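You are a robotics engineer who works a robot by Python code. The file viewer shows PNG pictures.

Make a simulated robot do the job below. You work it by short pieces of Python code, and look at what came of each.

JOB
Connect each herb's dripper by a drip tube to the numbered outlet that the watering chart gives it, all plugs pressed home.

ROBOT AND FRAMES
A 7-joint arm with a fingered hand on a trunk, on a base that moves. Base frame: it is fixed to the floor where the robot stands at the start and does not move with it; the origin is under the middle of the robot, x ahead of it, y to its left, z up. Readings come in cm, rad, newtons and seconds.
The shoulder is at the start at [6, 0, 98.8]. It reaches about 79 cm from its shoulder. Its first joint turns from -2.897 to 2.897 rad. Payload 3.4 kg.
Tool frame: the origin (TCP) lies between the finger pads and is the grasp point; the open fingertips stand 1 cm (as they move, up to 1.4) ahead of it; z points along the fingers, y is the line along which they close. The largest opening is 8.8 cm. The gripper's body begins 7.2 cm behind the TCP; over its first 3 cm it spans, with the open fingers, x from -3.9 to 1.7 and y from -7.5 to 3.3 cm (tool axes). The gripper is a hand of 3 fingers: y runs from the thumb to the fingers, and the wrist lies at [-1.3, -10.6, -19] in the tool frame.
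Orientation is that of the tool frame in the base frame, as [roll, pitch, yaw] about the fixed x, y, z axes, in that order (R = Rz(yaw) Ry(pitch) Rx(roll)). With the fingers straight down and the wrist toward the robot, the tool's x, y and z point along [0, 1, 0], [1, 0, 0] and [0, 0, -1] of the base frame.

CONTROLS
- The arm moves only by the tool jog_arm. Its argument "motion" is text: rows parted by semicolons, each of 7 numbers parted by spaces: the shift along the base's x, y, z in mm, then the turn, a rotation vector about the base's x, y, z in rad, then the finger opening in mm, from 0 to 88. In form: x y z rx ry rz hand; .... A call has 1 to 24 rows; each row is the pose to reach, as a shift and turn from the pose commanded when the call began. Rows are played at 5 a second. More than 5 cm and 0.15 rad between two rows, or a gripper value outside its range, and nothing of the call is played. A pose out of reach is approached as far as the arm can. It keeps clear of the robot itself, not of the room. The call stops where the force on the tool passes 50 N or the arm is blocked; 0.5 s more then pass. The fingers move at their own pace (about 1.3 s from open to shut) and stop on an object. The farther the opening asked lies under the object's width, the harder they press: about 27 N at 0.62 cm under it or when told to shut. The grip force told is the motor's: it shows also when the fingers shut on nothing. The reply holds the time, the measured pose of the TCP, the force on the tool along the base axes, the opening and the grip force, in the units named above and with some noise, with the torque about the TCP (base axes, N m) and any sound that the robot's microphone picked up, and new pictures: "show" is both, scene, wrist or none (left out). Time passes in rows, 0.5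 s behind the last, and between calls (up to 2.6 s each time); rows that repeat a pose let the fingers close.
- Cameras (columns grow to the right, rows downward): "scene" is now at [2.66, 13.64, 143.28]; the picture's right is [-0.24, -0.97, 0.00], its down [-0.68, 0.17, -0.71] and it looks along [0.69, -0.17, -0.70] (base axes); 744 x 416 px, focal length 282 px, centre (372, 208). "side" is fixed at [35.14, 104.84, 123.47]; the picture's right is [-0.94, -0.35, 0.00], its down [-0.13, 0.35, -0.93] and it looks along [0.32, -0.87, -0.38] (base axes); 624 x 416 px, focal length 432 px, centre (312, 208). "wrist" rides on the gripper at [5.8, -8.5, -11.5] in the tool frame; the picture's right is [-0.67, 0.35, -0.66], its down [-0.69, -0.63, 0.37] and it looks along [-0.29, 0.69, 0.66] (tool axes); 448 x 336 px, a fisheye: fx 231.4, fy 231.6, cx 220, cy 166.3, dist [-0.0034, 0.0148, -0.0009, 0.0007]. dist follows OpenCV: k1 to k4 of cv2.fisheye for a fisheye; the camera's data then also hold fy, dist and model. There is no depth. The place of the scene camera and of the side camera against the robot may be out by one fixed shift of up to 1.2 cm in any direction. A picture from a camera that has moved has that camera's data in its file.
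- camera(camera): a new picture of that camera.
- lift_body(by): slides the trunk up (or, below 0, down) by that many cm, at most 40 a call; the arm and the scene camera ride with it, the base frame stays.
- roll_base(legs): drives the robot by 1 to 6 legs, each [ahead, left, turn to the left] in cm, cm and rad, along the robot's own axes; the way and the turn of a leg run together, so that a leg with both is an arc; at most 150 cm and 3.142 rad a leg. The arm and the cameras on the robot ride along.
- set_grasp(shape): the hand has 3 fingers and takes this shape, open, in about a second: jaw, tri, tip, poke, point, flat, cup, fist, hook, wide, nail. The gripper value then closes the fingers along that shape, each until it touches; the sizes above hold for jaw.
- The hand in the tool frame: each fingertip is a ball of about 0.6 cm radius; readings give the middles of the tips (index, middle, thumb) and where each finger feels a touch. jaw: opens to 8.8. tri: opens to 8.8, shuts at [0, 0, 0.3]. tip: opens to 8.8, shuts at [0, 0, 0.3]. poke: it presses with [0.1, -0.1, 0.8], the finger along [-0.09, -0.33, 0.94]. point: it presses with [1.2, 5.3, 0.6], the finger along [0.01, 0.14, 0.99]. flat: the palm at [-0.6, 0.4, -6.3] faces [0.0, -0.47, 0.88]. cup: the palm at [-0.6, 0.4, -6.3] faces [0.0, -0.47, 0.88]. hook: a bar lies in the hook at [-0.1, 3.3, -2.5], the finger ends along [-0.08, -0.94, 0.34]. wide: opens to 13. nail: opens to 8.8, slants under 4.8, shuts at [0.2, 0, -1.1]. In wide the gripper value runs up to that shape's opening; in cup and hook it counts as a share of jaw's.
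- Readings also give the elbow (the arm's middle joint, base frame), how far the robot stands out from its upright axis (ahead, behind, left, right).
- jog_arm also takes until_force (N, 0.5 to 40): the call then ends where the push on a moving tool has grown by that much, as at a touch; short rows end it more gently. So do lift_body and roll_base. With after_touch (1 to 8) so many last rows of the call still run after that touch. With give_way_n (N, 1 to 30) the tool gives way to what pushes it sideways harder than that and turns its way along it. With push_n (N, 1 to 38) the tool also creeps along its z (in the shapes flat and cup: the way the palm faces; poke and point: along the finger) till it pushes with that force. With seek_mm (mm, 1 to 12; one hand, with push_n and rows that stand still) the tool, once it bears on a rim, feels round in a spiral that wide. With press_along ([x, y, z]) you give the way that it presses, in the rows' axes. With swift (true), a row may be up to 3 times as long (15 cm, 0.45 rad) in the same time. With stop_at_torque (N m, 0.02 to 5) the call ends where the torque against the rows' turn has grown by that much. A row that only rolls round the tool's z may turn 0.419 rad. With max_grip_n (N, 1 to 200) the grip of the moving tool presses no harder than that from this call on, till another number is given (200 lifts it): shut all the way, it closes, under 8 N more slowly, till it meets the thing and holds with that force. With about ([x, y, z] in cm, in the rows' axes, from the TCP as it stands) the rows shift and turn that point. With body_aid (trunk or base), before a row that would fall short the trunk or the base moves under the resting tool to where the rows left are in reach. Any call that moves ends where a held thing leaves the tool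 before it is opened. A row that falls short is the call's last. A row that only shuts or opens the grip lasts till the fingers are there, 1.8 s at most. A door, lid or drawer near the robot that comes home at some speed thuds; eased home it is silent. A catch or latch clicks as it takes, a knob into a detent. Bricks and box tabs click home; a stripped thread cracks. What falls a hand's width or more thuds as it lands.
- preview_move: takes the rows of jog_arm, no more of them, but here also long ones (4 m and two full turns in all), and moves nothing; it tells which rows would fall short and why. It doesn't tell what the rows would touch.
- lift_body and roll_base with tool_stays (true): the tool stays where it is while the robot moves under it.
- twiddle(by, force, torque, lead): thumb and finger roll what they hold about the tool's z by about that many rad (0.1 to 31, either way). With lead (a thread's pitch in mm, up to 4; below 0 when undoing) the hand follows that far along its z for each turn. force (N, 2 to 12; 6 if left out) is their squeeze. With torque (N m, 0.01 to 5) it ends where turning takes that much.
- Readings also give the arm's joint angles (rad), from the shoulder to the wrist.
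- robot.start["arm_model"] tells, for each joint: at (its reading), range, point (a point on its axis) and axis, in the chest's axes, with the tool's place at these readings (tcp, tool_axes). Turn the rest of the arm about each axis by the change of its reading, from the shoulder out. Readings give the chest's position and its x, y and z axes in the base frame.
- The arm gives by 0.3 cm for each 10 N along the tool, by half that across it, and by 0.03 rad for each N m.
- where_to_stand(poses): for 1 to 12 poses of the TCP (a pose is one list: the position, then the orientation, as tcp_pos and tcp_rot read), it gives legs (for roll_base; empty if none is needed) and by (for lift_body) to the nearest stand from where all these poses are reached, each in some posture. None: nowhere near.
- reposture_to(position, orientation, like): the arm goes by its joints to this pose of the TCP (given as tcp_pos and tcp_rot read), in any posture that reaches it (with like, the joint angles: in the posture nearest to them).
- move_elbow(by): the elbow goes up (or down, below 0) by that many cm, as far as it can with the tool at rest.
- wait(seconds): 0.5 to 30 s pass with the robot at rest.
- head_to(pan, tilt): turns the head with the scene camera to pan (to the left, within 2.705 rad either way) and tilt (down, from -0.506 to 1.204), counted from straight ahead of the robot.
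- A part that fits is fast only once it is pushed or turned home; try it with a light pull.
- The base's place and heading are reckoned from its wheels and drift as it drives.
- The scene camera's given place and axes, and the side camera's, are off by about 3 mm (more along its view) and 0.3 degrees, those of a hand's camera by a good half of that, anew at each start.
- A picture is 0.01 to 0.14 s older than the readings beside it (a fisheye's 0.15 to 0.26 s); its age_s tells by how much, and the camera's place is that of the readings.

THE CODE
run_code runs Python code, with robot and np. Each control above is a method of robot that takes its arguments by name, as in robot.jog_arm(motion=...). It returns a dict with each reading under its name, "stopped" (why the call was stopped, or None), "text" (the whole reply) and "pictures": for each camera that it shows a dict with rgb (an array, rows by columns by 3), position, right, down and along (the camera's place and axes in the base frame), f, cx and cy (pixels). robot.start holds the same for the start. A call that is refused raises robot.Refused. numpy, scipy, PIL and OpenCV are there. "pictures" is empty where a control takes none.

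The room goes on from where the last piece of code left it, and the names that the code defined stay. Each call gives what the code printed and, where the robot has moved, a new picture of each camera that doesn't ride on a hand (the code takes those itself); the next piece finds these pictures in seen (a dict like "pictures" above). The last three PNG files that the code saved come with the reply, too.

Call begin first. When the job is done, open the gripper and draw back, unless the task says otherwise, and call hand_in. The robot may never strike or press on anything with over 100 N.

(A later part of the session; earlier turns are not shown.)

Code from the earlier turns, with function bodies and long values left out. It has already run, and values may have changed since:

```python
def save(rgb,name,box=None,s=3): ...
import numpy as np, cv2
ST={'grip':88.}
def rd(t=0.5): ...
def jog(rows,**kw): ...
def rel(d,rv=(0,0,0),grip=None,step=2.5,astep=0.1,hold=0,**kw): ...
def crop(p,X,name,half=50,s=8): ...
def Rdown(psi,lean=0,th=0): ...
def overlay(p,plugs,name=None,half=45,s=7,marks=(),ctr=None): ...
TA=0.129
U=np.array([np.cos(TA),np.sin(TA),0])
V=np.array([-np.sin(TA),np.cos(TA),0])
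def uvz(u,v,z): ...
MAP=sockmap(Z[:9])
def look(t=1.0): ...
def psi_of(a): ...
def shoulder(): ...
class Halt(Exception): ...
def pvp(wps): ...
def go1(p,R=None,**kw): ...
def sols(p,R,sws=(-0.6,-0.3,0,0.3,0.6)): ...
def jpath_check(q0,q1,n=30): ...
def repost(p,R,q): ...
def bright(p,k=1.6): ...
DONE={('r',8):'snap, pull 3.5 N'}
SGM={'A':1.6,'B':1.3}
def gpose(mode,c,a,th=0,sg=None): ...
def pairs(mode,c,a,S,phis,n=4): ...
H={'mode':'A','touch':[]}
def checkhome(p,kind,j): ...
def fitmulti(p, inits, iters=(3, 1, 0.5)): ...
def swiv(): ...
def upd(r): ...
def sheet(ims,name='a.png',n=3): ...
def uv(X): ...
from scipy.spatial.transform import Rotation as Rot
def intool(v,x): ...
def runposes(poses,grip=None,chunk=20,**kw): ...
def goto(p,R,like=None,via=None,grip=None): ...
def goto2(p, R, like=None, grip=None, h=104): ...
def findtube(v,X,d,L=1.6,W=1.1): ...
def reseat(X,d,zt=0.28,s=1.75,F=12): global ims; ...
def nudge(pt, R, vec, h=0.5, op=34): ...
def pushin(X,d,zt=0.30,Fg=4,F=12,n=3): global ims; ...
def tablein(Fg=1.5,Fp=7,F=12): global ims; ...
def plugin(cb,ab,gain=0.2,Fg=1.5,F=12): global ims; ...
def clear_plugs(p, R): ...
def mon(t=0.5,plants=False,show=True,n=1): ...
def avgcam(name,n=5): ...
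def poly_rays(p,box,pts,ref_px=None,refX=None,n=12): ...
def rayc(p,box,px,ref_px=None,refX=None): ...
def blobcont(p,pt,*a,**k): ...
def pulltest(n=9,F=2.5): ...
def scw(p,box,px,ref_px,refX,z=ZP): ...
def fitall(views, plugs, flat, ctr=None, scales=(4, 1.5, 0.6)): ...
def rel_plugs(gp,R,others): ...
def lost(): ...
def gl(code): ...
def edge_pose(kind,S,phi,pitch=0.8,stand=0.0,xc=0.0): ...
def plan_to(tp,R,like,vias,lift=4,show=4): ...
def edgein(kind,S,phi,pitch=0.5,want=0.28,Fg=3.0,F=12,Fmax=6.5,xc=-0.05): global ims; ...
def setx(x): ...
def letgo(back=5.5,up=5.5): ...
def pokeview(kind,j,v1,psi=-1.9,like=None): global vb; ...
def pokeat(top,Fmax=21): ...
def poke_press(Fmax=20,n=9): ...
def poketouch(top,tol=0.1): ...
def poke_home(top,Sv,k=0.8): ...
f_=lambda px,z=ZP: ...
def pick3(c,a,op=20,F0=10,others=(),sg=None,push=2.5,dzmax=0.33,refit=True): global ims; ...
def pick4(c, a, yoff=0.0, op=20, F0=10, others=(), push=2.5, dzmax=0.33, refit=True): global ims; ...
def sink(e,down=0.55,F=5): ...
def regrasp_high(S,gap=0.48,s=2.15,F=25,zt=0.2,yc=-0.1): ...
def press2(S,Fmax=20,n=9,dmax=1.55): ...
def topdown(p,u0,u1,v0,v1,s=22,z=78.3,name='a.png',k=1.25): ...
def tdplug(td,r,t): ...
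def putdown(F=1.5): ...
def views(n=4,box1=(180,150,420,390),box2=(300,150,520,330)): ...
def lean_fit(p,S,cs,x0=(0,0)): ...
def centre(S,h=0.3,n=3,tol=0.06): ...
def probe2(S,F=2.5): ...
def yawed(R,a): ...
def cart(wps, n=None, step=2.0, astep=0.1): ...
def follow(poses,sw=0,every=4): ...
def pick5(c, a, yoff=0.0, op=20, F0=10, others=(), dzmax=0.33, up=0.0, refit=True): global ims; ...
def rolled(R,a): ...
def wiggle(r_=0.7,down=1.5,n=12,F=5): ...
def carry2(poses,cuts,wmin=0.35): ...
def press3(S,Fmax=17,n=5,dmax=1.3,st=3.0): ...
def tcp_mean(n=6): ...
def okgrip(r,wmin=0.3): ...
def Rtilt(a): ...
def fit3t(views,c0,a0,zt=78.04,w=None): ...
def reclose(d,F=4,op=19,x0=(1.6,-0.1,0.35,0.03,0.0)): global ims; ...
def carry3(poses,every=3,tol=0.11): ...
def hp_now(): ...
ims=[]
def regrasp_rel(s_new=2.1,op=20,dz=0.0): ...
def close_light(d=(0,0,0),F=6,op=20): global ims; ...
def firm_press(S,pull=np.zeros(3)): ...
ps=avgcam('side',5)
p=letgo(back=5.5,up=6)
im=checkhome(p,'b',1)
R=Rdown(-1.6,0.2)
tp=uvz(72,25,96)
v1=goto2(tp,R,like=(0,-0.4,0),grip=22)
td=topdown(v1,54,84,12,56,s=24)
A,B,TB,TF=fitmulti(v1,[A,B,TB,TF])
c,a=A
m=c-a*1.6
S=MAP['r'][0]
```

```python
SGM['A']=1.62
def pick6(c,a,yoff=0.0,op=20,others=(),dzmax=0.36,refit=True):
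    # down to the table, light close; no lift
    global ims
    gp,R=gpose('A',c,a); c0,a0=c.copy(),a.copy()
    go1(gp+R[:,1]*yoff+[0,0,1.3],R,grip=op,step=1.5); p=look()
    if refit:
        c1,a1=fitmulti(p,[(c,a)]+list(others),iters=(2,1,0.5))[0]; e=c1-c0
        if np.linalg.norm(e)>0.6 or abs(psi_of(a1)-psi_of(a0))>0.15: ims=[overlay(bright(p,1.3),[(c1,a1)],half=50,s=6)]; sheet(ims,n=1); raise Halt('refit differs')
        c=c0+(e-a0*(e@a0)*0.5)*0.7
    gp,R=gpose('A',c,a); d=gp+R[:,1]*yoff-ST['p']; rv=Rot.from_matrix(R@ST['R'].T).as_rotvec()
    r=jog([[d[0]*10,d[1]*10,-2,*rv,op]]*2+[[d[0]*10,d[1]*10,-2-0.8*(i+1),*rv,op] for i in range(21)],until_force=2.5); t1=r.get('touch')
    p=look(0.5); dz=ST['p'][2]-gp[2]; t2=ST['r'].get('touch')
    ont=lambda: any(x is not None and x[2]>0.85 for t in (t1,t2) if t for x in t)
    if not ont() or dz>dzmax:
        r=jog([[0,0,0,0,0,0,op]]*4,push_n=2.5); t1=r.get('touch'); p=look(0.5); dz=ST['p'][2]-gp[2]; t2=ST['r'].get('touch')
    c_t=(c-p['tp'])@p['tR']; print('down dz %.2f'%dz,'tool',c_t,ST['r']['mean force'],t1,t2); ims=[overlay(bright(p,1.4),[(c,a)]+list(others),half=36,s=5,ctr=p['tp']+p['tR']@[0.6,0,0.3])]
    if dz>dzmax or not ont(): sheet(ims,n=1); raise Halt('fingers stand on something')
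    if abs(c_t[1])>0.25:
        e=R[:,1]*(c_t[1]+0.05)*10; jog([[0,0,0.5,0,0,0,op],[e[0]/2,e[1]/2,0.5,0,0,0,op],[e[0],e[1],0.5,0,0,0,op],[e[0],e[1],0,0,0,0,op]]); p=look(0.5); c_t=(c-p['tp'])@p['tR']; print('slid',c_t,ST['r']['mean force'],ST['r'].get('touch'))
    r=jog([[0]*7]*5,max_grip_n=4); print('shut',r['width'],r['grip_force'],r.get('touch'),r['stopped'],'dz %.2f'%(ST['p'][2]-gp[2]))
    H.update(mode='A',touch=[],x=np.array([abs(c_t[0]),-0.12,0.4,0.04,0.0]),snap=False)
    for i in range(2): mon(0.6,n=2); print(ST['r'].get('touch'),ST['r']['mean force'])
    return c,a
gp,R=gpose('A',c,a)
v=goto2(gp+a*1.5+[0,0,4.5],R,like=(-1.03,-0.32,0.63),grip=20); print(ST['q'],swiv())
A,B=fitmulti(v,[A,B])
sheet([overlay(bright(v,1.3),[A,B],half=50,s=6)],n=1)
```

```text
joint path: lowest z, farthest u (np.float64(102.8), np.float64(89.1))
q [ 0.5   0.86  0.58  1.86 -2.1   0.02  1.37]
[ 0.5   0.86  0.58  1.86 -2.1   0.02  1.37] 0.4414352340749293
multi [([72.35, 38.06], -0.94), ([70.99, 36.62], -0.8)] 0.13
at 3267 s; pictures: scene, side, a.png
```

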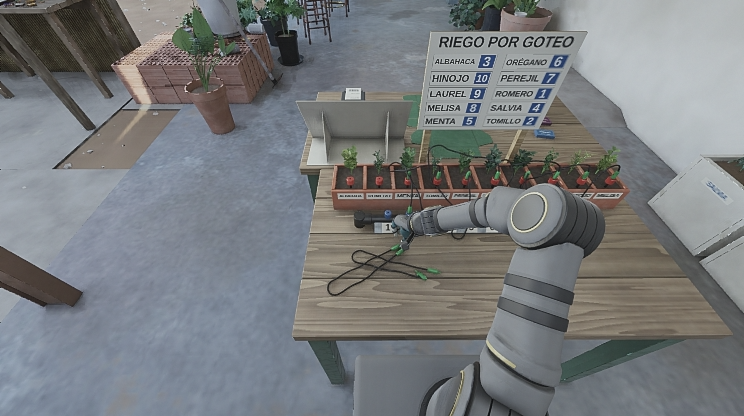

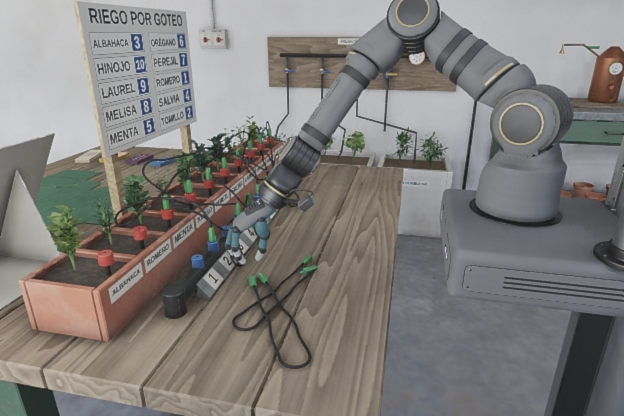

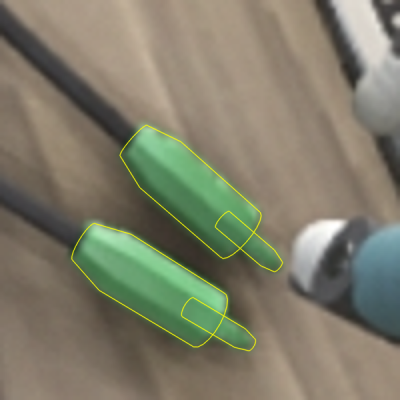

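```python
r=upd(robot.move_elbow(by=6)); print(ST['q'],swiv())
if abs(ST['q'][5])<0.2: r=upd(robot.move_elbow(by=3)); print(ST['q'],swiv())
v=look(0.6); A,B=fitmulti(v,[A,B])
c,a=pick6(*A,yoff=0.6,op=19,others=[B])
print(ST['q'],swiv()); sheet(ims)
```

```text
[ 0.5   0.86  0.58  1.86 -2.1   0.02  1.37] 0.4414352340749293
[ 0.5   0.86  0.58  1.86 -2.1   0.02  1.37] 0.4414352340749293
multi [([72.35, 38.05], -0.94), ([70.98, 36.62], -0.8)] 0.13
multi [([72.32, 37.99], -0.94), ([70.94, 36.54], -0.8)] 0.13
down dz 0.62 tool [-1.49 -0.89  0.92] [0.08, -0.28, -0.18] None None
Traceback (most recent call last):
  File "code491", line 4, in <module>
    c,a=pick6(*A,yoff=0.6,op=19,others=[B])
        ~~~~~^^^^^^^^^^^^^^^^^^^^^^^^^^^^^^
  File "code490", line 18, in pick6
    if dz>dzmax or not ont(): sheet(ims,n=1); raise Halt('fingers stand on something')
                                              ^^^^^^^^^^^^^^^^^^^^^^^^^^^^^^^^^^^^^^^^
Halt: fingers stand on something
at 3276 s; pictures: scene, side, a.png
```

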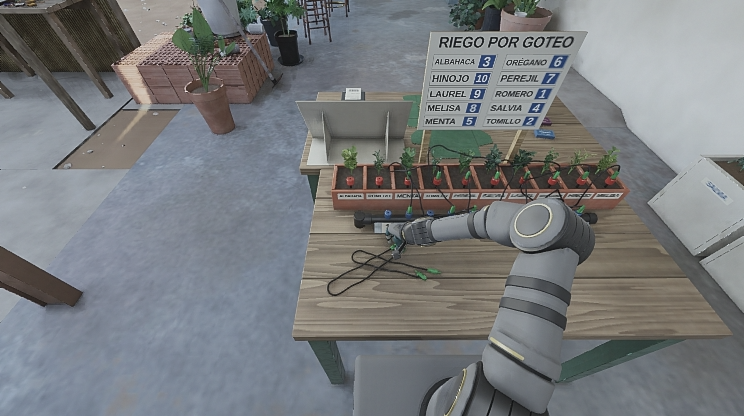

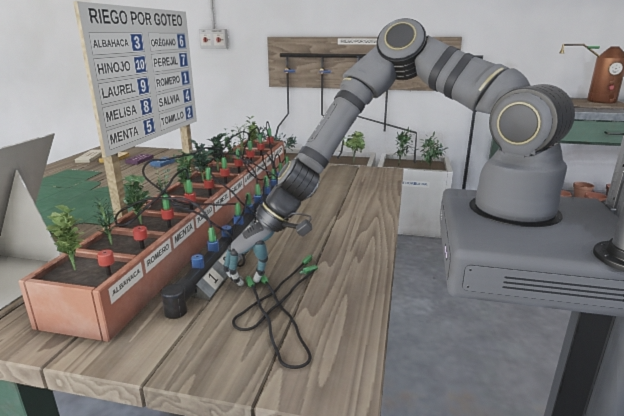

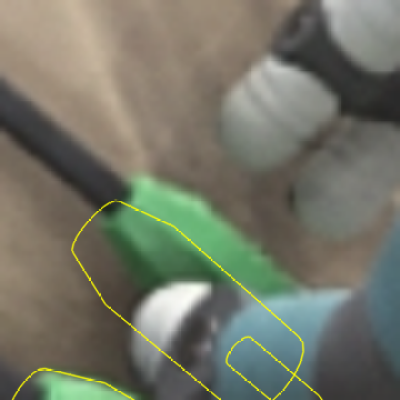

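```python
rel([0,0,3],step=1.0); gp,R=gpose('A',*A); hp=gp+A[1]*1.5-U*2+[0,0,15]; go1(hp,R)
S_=sols(hp,R,(-0.3,)); print(S_)
q=min(S_,key=lambda s:np.abs(s[0][4:]-np.array([-1.07,-0.55,0.93])).sum())[0]
lz,fu=jpath_check(ST['q'],q); print(lz,fu,ST['q'])
if lz>90:
    repost(hp,R,q); print(ST['q'],swiv())
    go1(gp+A[1]*1.5+[0,0,4.5],R,grip=20); v=look(0.7); print(ST['q'],swiv())
    A,B=fitmulti(v,[(A[0]+R[:,1]*0.3,A[1]),B]); m=A[0]-A[1]*1.6; print('gap to B',np.linalg.norm(np.cross(m-B[0],B[1])))
    sheet([overlay(bright(v,1.3),[A,B],half=50,s=6)],n=1)
```

```text
[(array([-0.6 ,  0.49, -0.67,  2.  ,  1.44,  0.55, -1.65]), -0.3, np.float64(0.5629312648212328)), (array([-0.6 ,  0.49, -0.67,  2.  , -1.7 , -0.55,  1.49]), -0.3, np.float64(0.5629312648212328))]
91.2 79.3 [ 0.09  0.4   0.11  2.   -2.14 -0.29  1.72]
joint path: lowest z, farthest u (np.float64(91.2), np.float64(79.3))
[-0.56  0.48 -0.63  2.   -1.72 -0.54  1.5 ] -0.275835372068207
[-0.44  0.83 -0.49  1.87 -1.26 -0.56  1.1 ] -0.36418283671223894
multi [([72.75, 38.34], -0.89), ([70.92, 36.6], -0.8)] 0.13
gap to B 2.671367092446105
at 3283 s; pictures: scene, side, a.png
```

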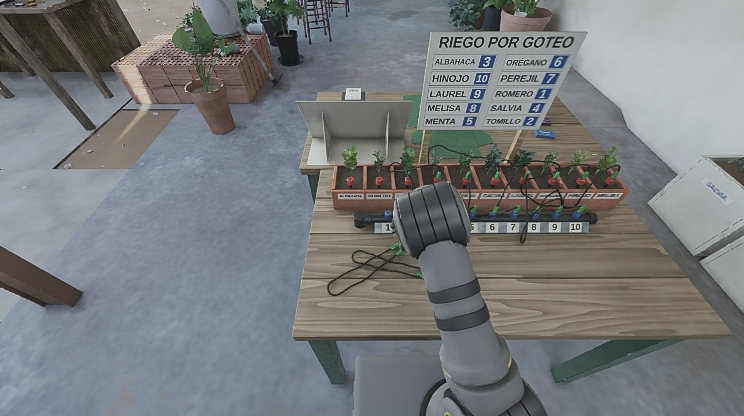

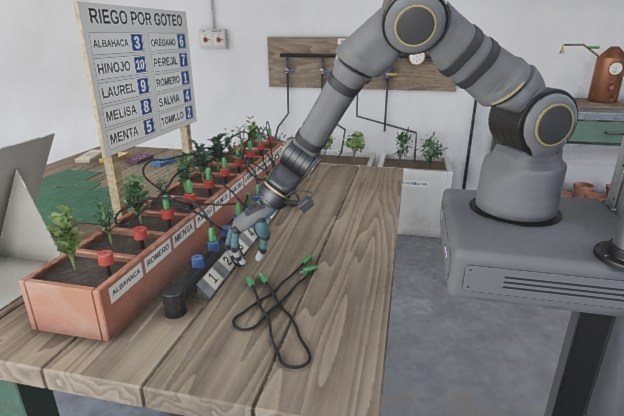

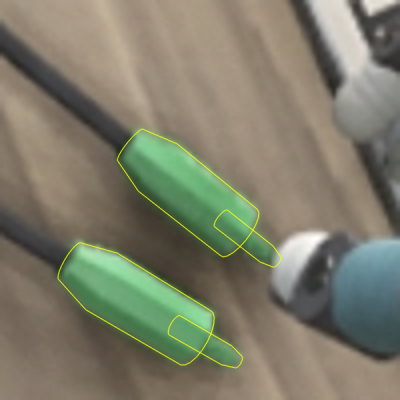

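```python
c,a=pick6(*A,yoff=0.3,op=19,others=[B])
print(ST['q'],swiv()); sheet(ims)
```

```text
multi [([72.79, 38.17], -0.92), ([70.98, 36.53], -0.8)] 0.14
down dz 0.02 tool [-1.7  -0.39  0.32] [-0.08, 0.26, 1.23] [None, None, [0.28, -1.92, 1.0]] [None, [-0.59, 1.37, 1.01], [0.26, -1.95, 1.09]]
slid [-1.84 -0.03  0.36] [0.01, -0.48, -0.14] None
shut 0.94 3.8 [[0.51, 0.49, 0.26], [-0.91, 0.59, 0.52], [0.06, -0.66, 0.19]] None dz 0.10
t 3294 w 0.99 g 4.1 x [ 1.78 -0.    0.38  0.02 -0.12  0.3 ] tip [-2.84 -0.07  0.72] (0.19, 53, np.float64(-0.02), np.float64(-0.04)) 
[[0.54, 0.54, 0.23], [-0.9, 0.57, 0.47], [0.03, -0.56, 0.19]] [0.15, -0.09, 0.13]
t 3295 w 0.97 g 3.2 x [ 1.81 -0.02  0.37  0.02 -0.15  0.16] tip [-2.86 -0.08  0.79] (0.12, 56, np.float64(-0.02), np.float64(-0.01)) 
[[0.55, 0.57, 0.3], [-0.95, 0.56, 0.37], [0.05, -0.61, 0.18]] [0.27, 0.11, 0.36]
[-0.43  0.96 -0.44  1.81 -1.13 -0.58  0.96] -0.37912312020272765
at 3295 s; pictures: scene, side, a.png
```

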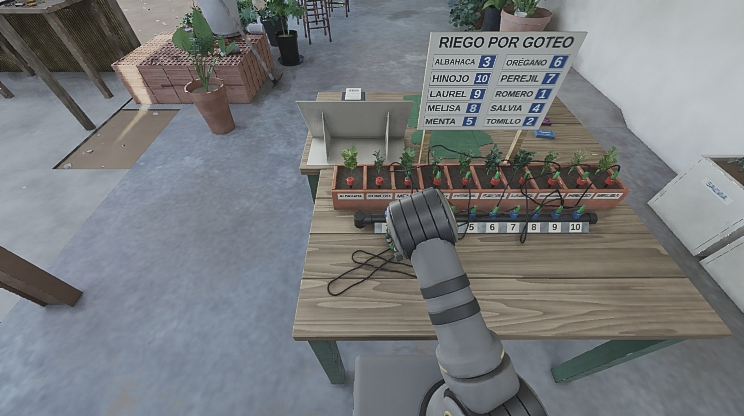

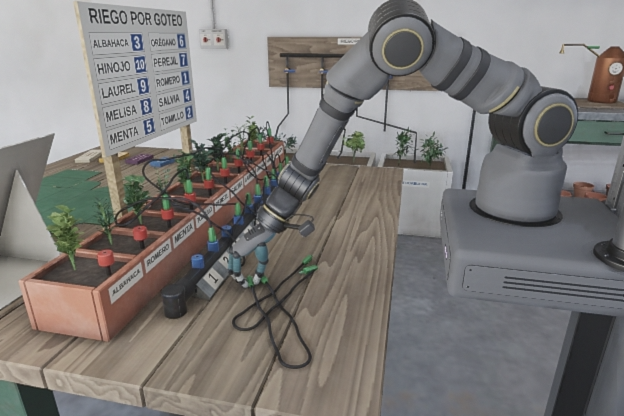

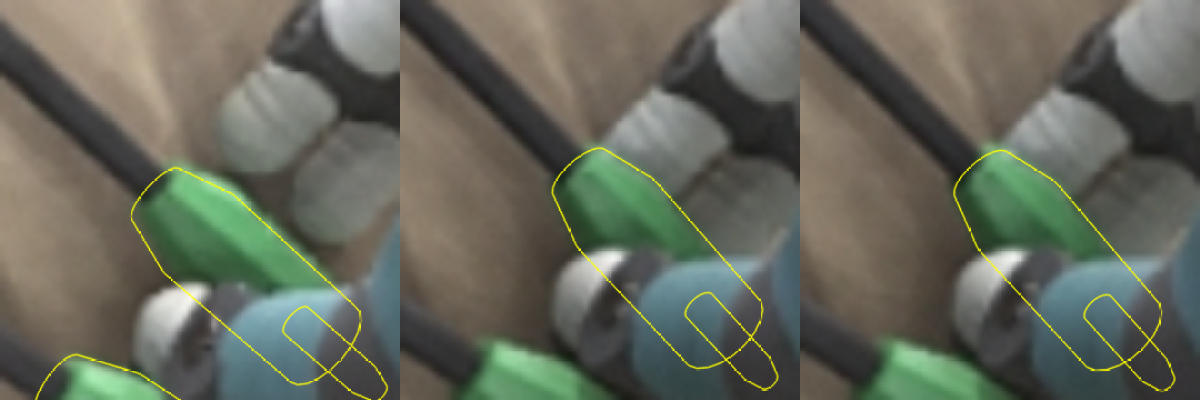

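```python
reclose([-0.2,0.04,0.0],op=18); sheet(ims)
```

```text
shut 0.86 4.0 [[0.52, 0.6, 0.3], [-0.75, 0.53, 0.62], [0.01, -0.71, 0.2]]
t 3301 w 0.85 g 3.8 x [ 1.48 -0.06  0.5   0.08 -0.02  0.08] tip [-2.55 -0.27  0.56] (0.18, 60, np.float64(-0.05), np.float64(0.1)) 
[[0.61, 0.6, 0.29], [-0.79, 0.49, 0.59], [0.02, -0.61, 0.29]] [-0.49, -0.09, 0.82]
t 3302 w 0.85 g 3.9 x [ 1.47 -0.07  0.48  0.06 -0.05  0.12] tip [-2.55 -0.23  0.61] (0.14, 58, np.float64(-0.06), np.float64(0.07)) 
[[0.63, 0.6, 0.26], [-0.81, 0.56, 0.58], [-0.01, -0.7, 0.24]] [-0.26, -0.24, 0.92]
at 3302 s; pictures: scene, side, a.png
```

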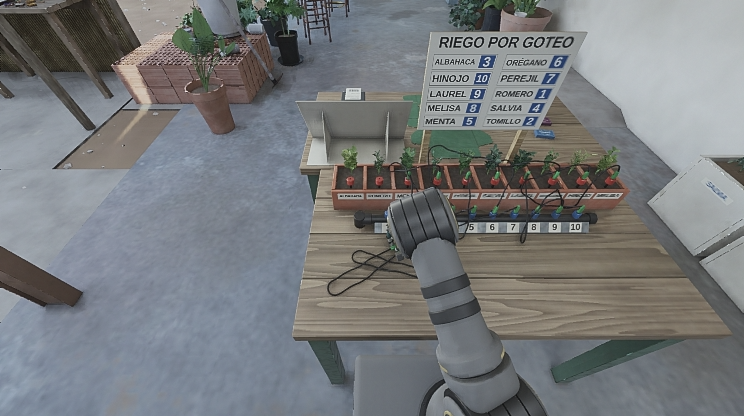

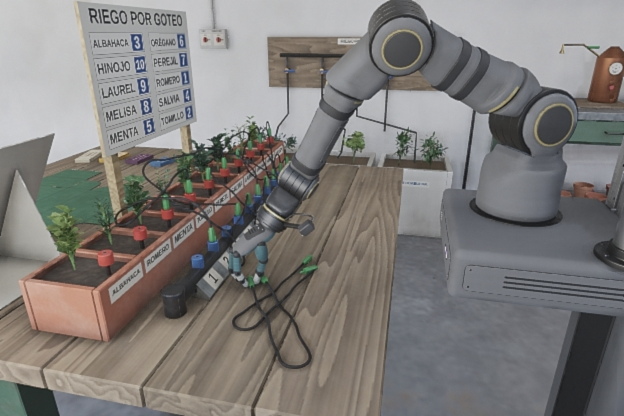

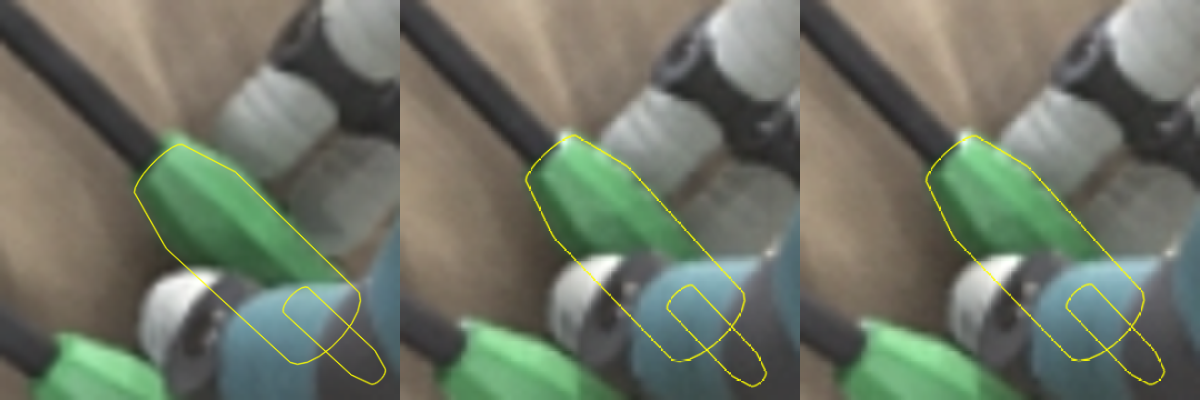

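```python
r=jog([[0]*7]*5,push_n=3); print(r.get('touch'),r['wrist_force']); ims=[]
mon(0.6,n=2); print(ST['r'].get('touch'),ST['r']['mean force'])
rel([0,0,0.6],step=0.3); mon(0.6,n=2); print(ST['r'].get('touch'),ST['r']['mean force'])
sheet(ims)
```

```text
[[0.55, 0.46, 0.42], [-0.81, 0.51, 0.69], [0.16, -0.93, 0.52]] [0.0, -1.3, 2.8]
t 3304 w 0.85 g 4.2 x [ 1.42 -0.11  0.44  0.02 -0.1   0.15] tip [-2.49 -0.16  0.69] (0.16, 56, np.float64(-0.11), np.float64(-0.01)) 
[[0.6, 0.5, 0.31], [-0.77, 0.65, 0.67], [0.15, -0.85, 0.48]] [0.04, -1.16, 3.19]
t 3306 w 0.89 g 4.3 x [ 1.39 -0.13  0.4   0.02 -0.1   0.22] tip [-2.46 -0.19  0.63] (0.2, 58, np.float64(-0.13), np.float64(0.0)) 
[[0.49, 0.4, 0.29], [-0.86, 0.39, 0.28], [0.04, -0.73, 0.25]] [0.14, -0.08, -0.24]
at 3306 s; pictures: scene, side, a.png
```

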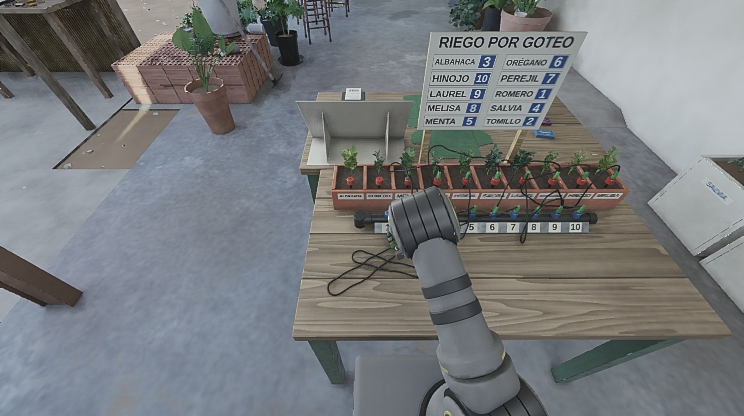

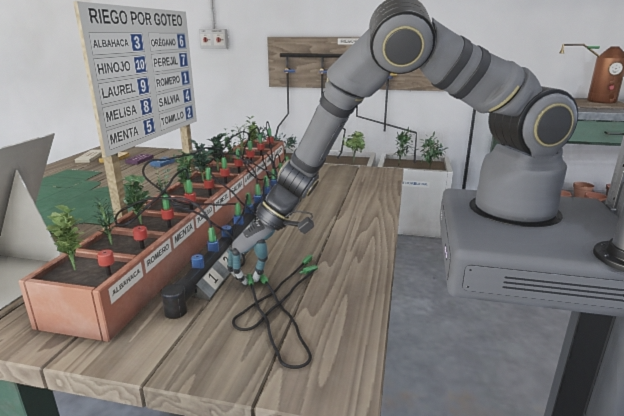

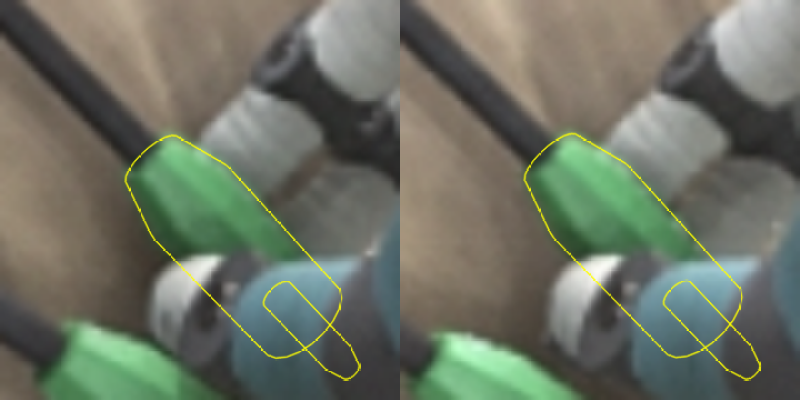

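```python
r=jog([[0]*7]*3,max_grip_n=9); print(r['width'],r['grip_force'],r.get('touch')); ims=[]
mon(1.0,n=2); print(ST['r'].get('touch'))
rel([0,0,1.2],step=0.6); mon(1.5,n=2); lost(); print(ST['r'].get('touch'),ST['q'],swiv())
sheet(ims)
h0=np.arctan2(ST['R'][1,0],ST['R'][0,0]); print(h0)
W1=[(ST['p'],h0,np.pi/2),(uvz(75,32,86),h0-0.15,1.25),(uvz(75,36,91),h0-0.55,0.8),(uvz(77,40,95),1.15,0.35),(uvz(82,43,96.5),TA+0.6,0.1)]
poses=cart(W1); follow(poses,sw=-0.2,every=3); print(len(poses)); print(pvp(poses[::3]))
```

```text
0.77 9.0 [[0.45, 0.65, 0.29], [-0.95, 0.47, 0.27], [0.06, -0.78, 0.25]]
t 3308 w 0.81 g 9.5 x [ 1.43 -0.12  0.39  0.05 -0.03  0.29] tip [-2.5  -0.23  0.47] (0.16, 58, np.float64(-0.12), np.float64(0.05)) 
[[0.48, 0.66, 0.25], [-0.92, 0.49, 0.28], [0.03, -0.77, 0.19]]
t 3311 w 0.75 g 9.2 x [ 1.41 -0.12  0.43  0.04 -0.07  0.06] tip [-2.48 -0.22  0.61] (0.11, 61, np.float64(-0.12), np.float64(0.03)) 
[[0.61, 0.47, 0.28], [-0.93, 0.44, 0.23], [-0.08, -0.68, 0.28]] [-0.43  0.91 -0.45  1.83 -1.19 -0.57  1.01] -0.3642331269717194
2.248550727890227
0 [75.91 30.74 81.92] [-0.25  0.83 -0.26  1.84 -1.33 -0.5   1.09] m 0.73 jump 0.14 wd 40.2
3 [75. 32. 86.] [-0.23  0.74 -0.29  1.87 -1.49 -0.65  1.44] m 0.70 jump 0.10 wd 39.6
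6 [75.   33.71 88.14] [-0.24  0.71 -0.31  1.92 -1.37 -0.72  1.58] m 0.65 jump 0.05 wd 38.6
9 [75.   35.43 90.29] [-0.27  0.67 -0.32  2.   -1.17 -0.79  1.64] m 0.56 jump 0.08 wd 36.8
12 [75.5 37.  92. ] [-0.33  0.65 -0.32  2.1  -0.87 -0.86  1.63] m 0.47 jump 0.11 wd 34.7
15 [76.25 38.5  93.5 ] [-0.42  0.66 -0.32  2.18 -0.5  -0.94  1.6 ] m 0.39 jump 0.13 wd 32.9
18 [77. 40. 95.] [-0.55  0.69 -0.3   2.21 -0.1  -1.04  1.58] m 0.35 jump 0.14 wd 32.0
21 [80.  41.8 95.9] [-0.69  0.8  -0.26  2.07  0.39 -1.07  1.51] m 0.49 jump 0.16 wd 35.2
23 [82.  43.  96.5] [-0.76  0.89 -0.24  1.91  0.71 -1.1   1.43] m 0.65 jump 0.16 wd 38.8
24
every row is in reach
at 3311 s; pictures: scene, side, a.png
```

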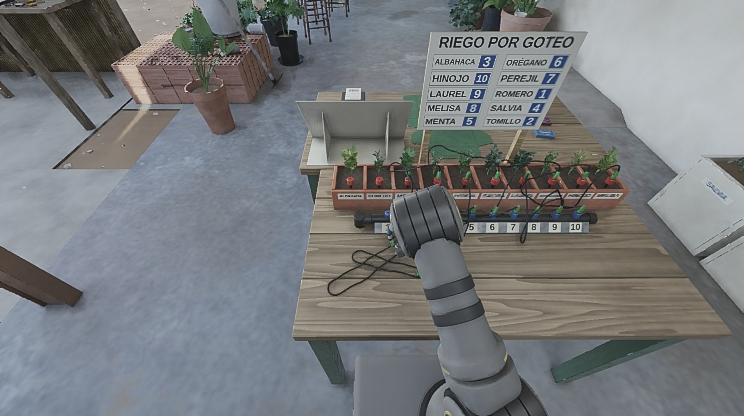

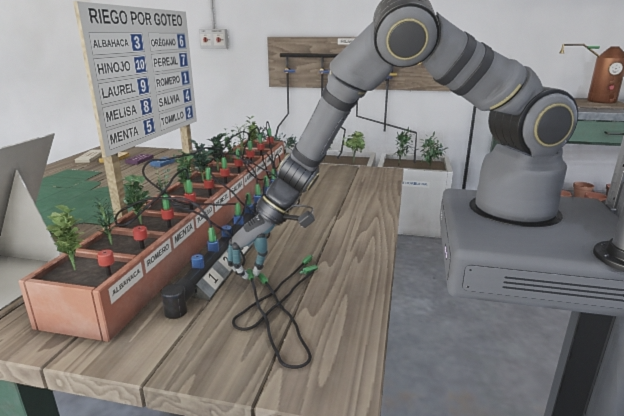

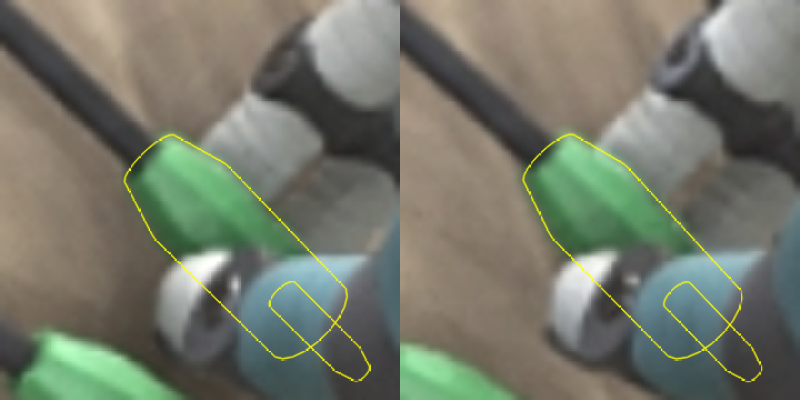

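```python
W1=[(ST['p'],h0,np.pi/2),(uvz(75,32.5,84.5),h0-0.2,1.15),(uvz(74,36,87),h0-0.6,0.6),(uvz(75,40,88.5),1.15,0.25),(uvz(78,43,90),TA+0.6,0.12)]
poses=cart(W1); follow(poses,sw=-0.2,every=6); print(len(poses)); print(pvp(poses[::3]))
ims=[]; H['x'][2]=0.40
carry3(poses,every=3,tol=0.11)
views(3,(100,170,350,400),(300,140,480,310))
```

```text
0 [75.97 30.76 81.35] [-0.24  0.85 -0.26  1.83 -1.31 -0.5   1.08] m 0.74 jump 0.12 wd 40.5
6 [74.71 33.5  85.21] [-0.17  0.82 -0.27  1.88 -1.32 -0.8   1.51] m 0.69 jump 0.06 wd 39.5
12 [74.14 36.57 87.21] [-0.2   0.87 -0.24  2.05 -0.81 -1.09  1.54] m 0.52 jump 0.12 wd 35.8
18 [75.  40.  88.5] [-0.48  0.98 -0.2   2.14 -0.03 -1.35  1.59] m 0.43 jump 0.14 wd 33.8
23 [78. 43. 90.] [-0.8   1.06 -0.2   1.93  0.76 -1.24  1.51] m 0.64 jump 0.15 wd 38.4
24
every row is in reach
t 3313 w 0.75 g 8.8 x [ 1.42 -0.12  0.44  0.03 -0.07  0.1 ] tip [-2.49 -0.21  0.61] (0.14, 59, np.float64(-0.12), np.float64(0.03)) 
     [[0.61, 0.46, 0.22], [-0.9, 0.45, 0.36], [0.03, -0.75, 0.35]] [75.56 31.63 82.86] sw -0.31
t 3315 w 0.76 g 9.1 x [ 1.38 -0.12  0.43  0.03 -0.05  0.27] tip [-2.46 -0.2   0.56] (0.13, 60, np.float64(-0.12), np.float64(0.02)) 
     [[0.62, 0.48, 0.23], [-0.92, 0.53, 0.25], [0.0, -0.74, 0.32]] [74.83 33.04 84.99] sw -0.27
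t 3316 w 0.76 g 8.5 x [ 1.4  -0.11  0.45  0.03 -0.02  0.29] tip [-2.48 -0.19  0.49] (0.16, 62, np.float64(-0.11), np.float64(0.03)) 
     [[0.65, 0.5, 0.34], [-0.89, 0.4, 0.31], [0.03, -0.62, 0.34]] [74.47 34.52 86.05] sw -0.22
t 3318 w 0.76 g 8.9 x [ 1.41 -0.1   0.48  0.03  0.01  0.3 ] tip [-2.49 -0.19  0.44] (0.19, 59, np.float64(-0.1), np.float64(0.03)) 
     [[0.54, 0.53, 0.26], [-0.93, 0.49, 0.33], [-0.07, -0.7, 0.34]] [74.06 35.9  86.98] sw -0.17
t 3320 w 0.76 g 9.1 x [ 1.45 -0.1   0.51  0.02  0.03  0.28] tip [-2.52 -0.16  0.44] (0.14, 60, np.float64(-0.1), np.float64(0.02)) 
     [[0.57, 0.47, 0.25], [-0.93, 0.49, 0.3], [-0.03, -0.63, 0.29]] [74.18 37.75 87.6 ] sw -0.08
t 3322 w 0.88 g 9.0 x [ 1.43 -0.08  0.48  0.03  0.06  0.2 ] tip [-2.51 -0.16  0.34] (0.13, 58, np.float64(-0.08), np.float64(0.03)) 
     [[0.47, 0.62, 0.24], [-0.87, 0.51, 0.28], [-0.05, -0.62, 0.21]] [74.84 39.56 88.19] sw 0.01
t 3323 w 0.88 g 8.9 x [ 1.47 -0.06  0.48  0.03  0.12  0.22] tip [-2.53 -0.14  0.19] (0.13, 57, np.float64(-0.05), np.float64(0.04)) 
     [[0.52, 0.6, 0.27], [-0.9, 0.51, 0.32], [-0.1, -0.53, 0.2]] [76.3  41.07 89.29] sw 0.17
t 3325 w 0.88 g 8.7 x [ 1.5  -0.05  0.5   0.04  0.15  0.12] tip [-2.55 -0.16  0.12] (0.17, 59, np.float64(-0.04), np.float64(0.05)) 
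     [[0.41, 0.62, 0.36], [-0.86, 0.51, 0.27], [0.01, -0.61, 0.19]] [78.04 43.12 89.83] sw 0.31
at 3325 s; pictures: scene, side, a.png, b.png, c.png
```

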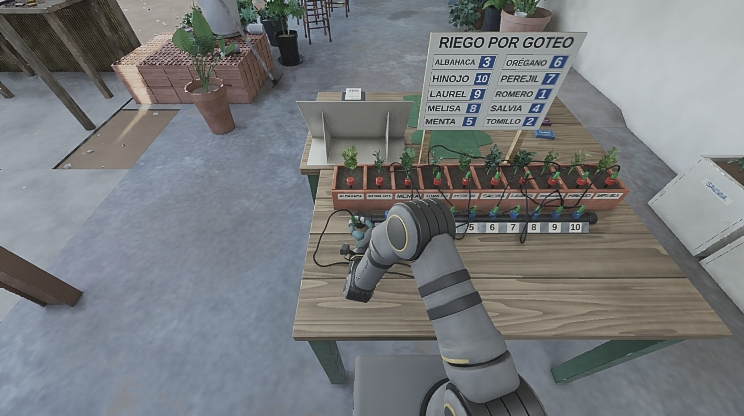

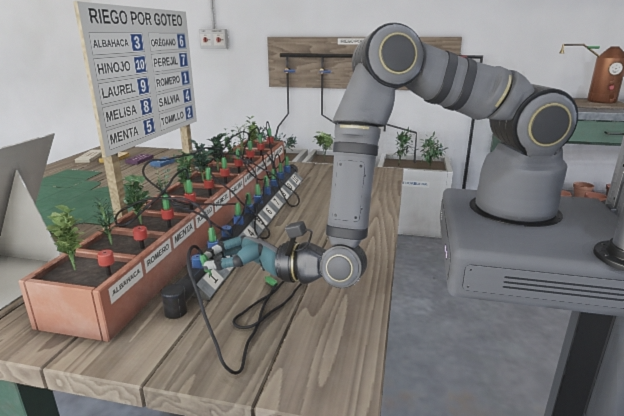

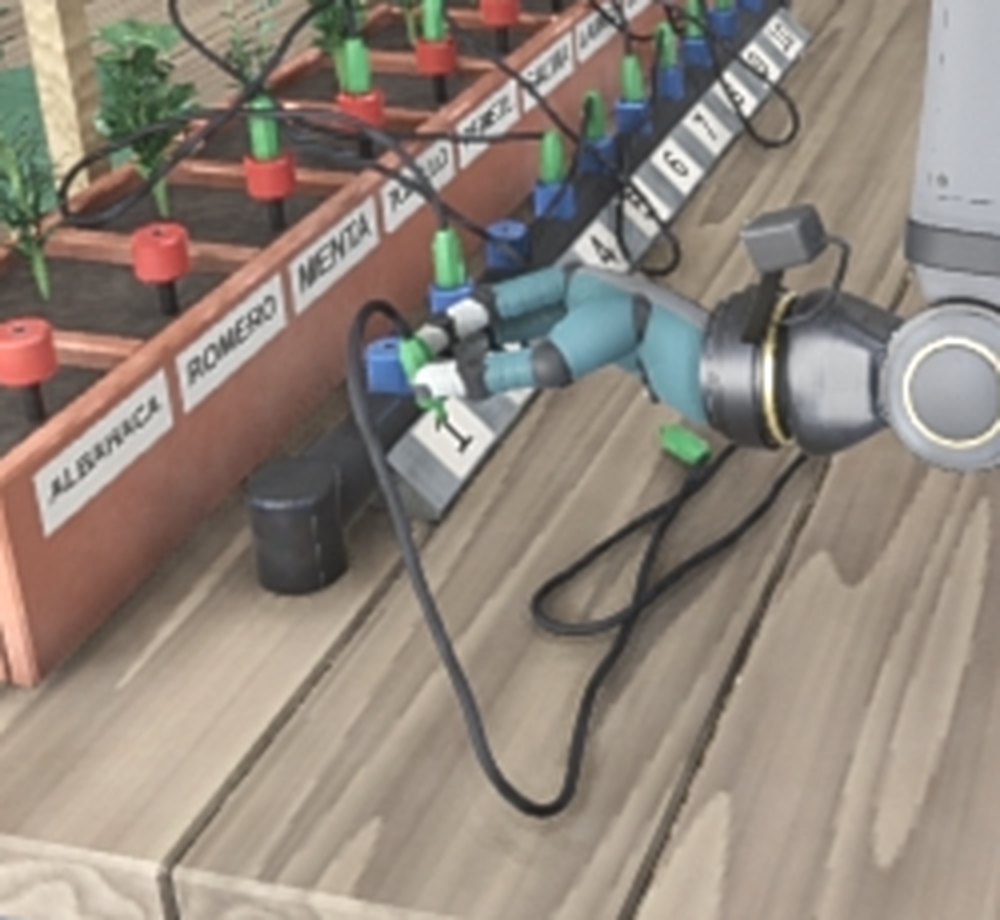

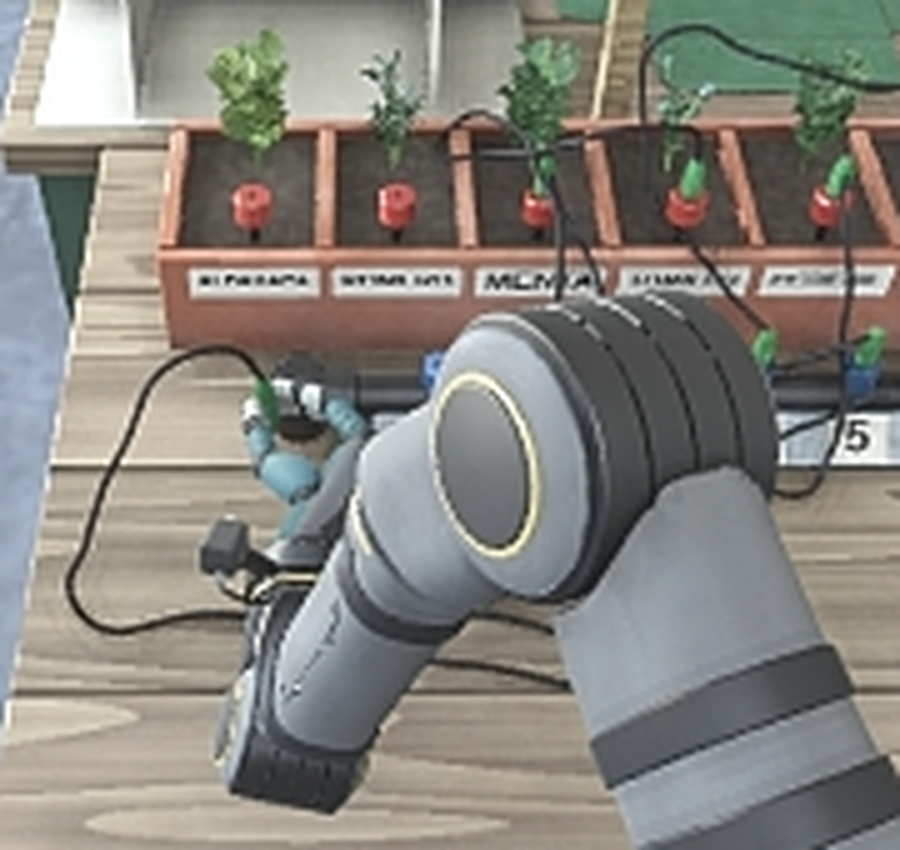

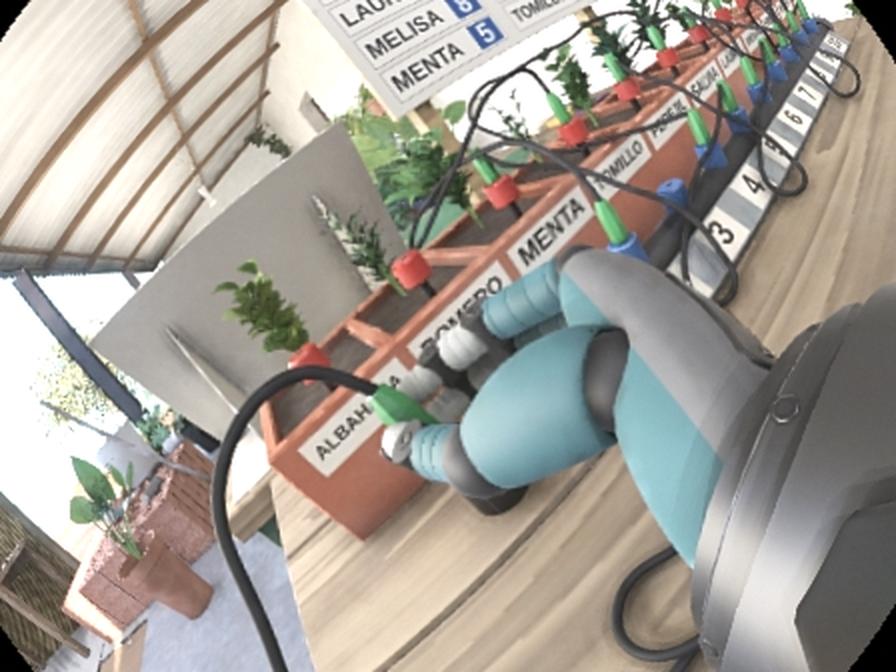

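```python
h0,t0=hp_now()
W1=[(ST['p'],h0,t0),(uvz(83,44,94),TA+0.55,0.05),(uvz(90,43.5,96),TA+0.5,0.0)]
poses=cart(W1); print(len(poses)); print(pvp(poses[::2]))
ims=[]
carry3(poses,every=4,tol=0.09)
views(3,(40,170,300,400),(300,140,480,310))
```

```text
8
every row is in reach
t 3327 w 0.88 g 8.7 x [ 1.44 -0.03  0.53  0.05  0.19  0.25] tip [-2.47 -0.15  0.05] (0.25, 67, np.float64(-0.03), np.float64(0.05)) 
     [[0.46, 0.6, 0.29], [-0.99, 0.51, 0.28], [0.0, -0.56, 0.22]] [82.94 43.94 93.98] sw 0.31
t 3329 w 0.73 g 8.9 x [ 1.48 -0.07  0.67  0.06  0.29 -0.32] tip [-2.46 -0.22 -0.03] (0.16, 61, np.float64(-0.04), np.float64(0.08)) 
     [[0.5, 0.64, 0.4], [-0.91, 0.41, 0.33], [0.01, -0.73, 0.33]] [89.99 43.51 95.97] sw 0.30
Traceback (most recent call last):
  File "code498", line 5, in <module>
    carry3(poses,every=4,tol=0.09)
    ~~~~~~^^^^^^^^^^^^^^^^^^^^^^^^
  File "code480", line 5, in carry3
    if abs(H['x'][2]-z0)>tol or abs(H['x'][4])>0.3 or H['x'][0]>2.0: sheet(ims); raise Halt('creeping at %d'%i)
                                                                                 ^^^^^^^^^^^^^^^^^^^^^^^^^^^^^^
Halt: creeping at 8
at 3329 s; pictures: scene, side, a.png
```

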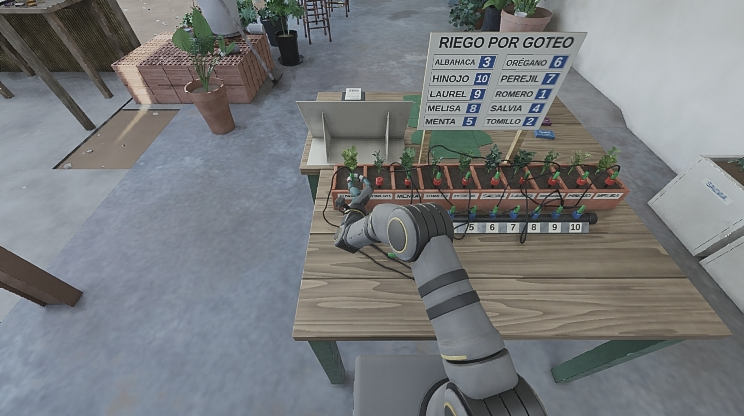

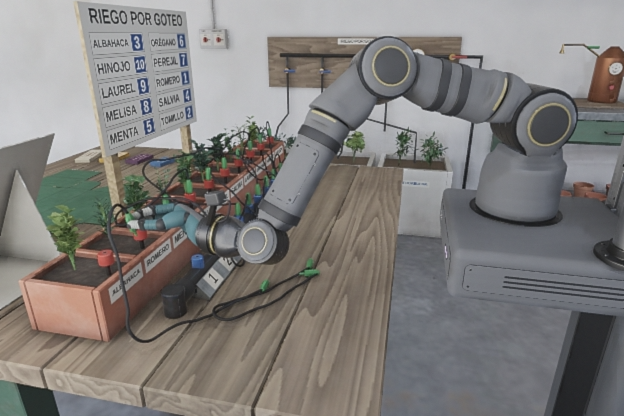

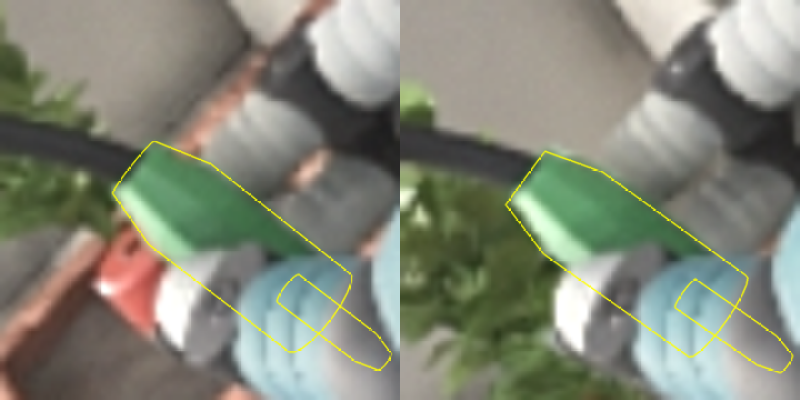

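```python
h0,t0=hp_now()
W1=[(ST['p'],h0,t0),(uvz(83,44,91),TA+0.5,0.45),(uvz(78,45,83.5),TA+0.5,1.1),(uvz(77,45,81),TA+0.5,np.pi/2)]
poses=cart(W1,step=4.0,astep=0.13)
runposes(poses); p=mon(0.5); print(ST['r'].get('touch'),uv(ST['p']),ST['q'],swiv())
views(3,(40,170,350,416),(290,140,480,310))
```

```text
t 3336 w 0.73 g 9.0 x [ 1.52 -0.07  0.86  0.06  0.25  0.38] tip [-2.52 -0.21  0.22] (0.41, 65, np.float64(-0.03), np.float64(0.06)) 
[[0.37, 0.53, 0.5], [-0.79, 0.58, 0.16], [-0.02, -0.61, 0.26]] [77.01 44.97 81.08] [-0.35  1.31  0.58  1.01  1.86 -1.35 -0.89] 0.5679955826875355
at 3336 s; pictures: scene, side, a.png, b.png, c.png
```

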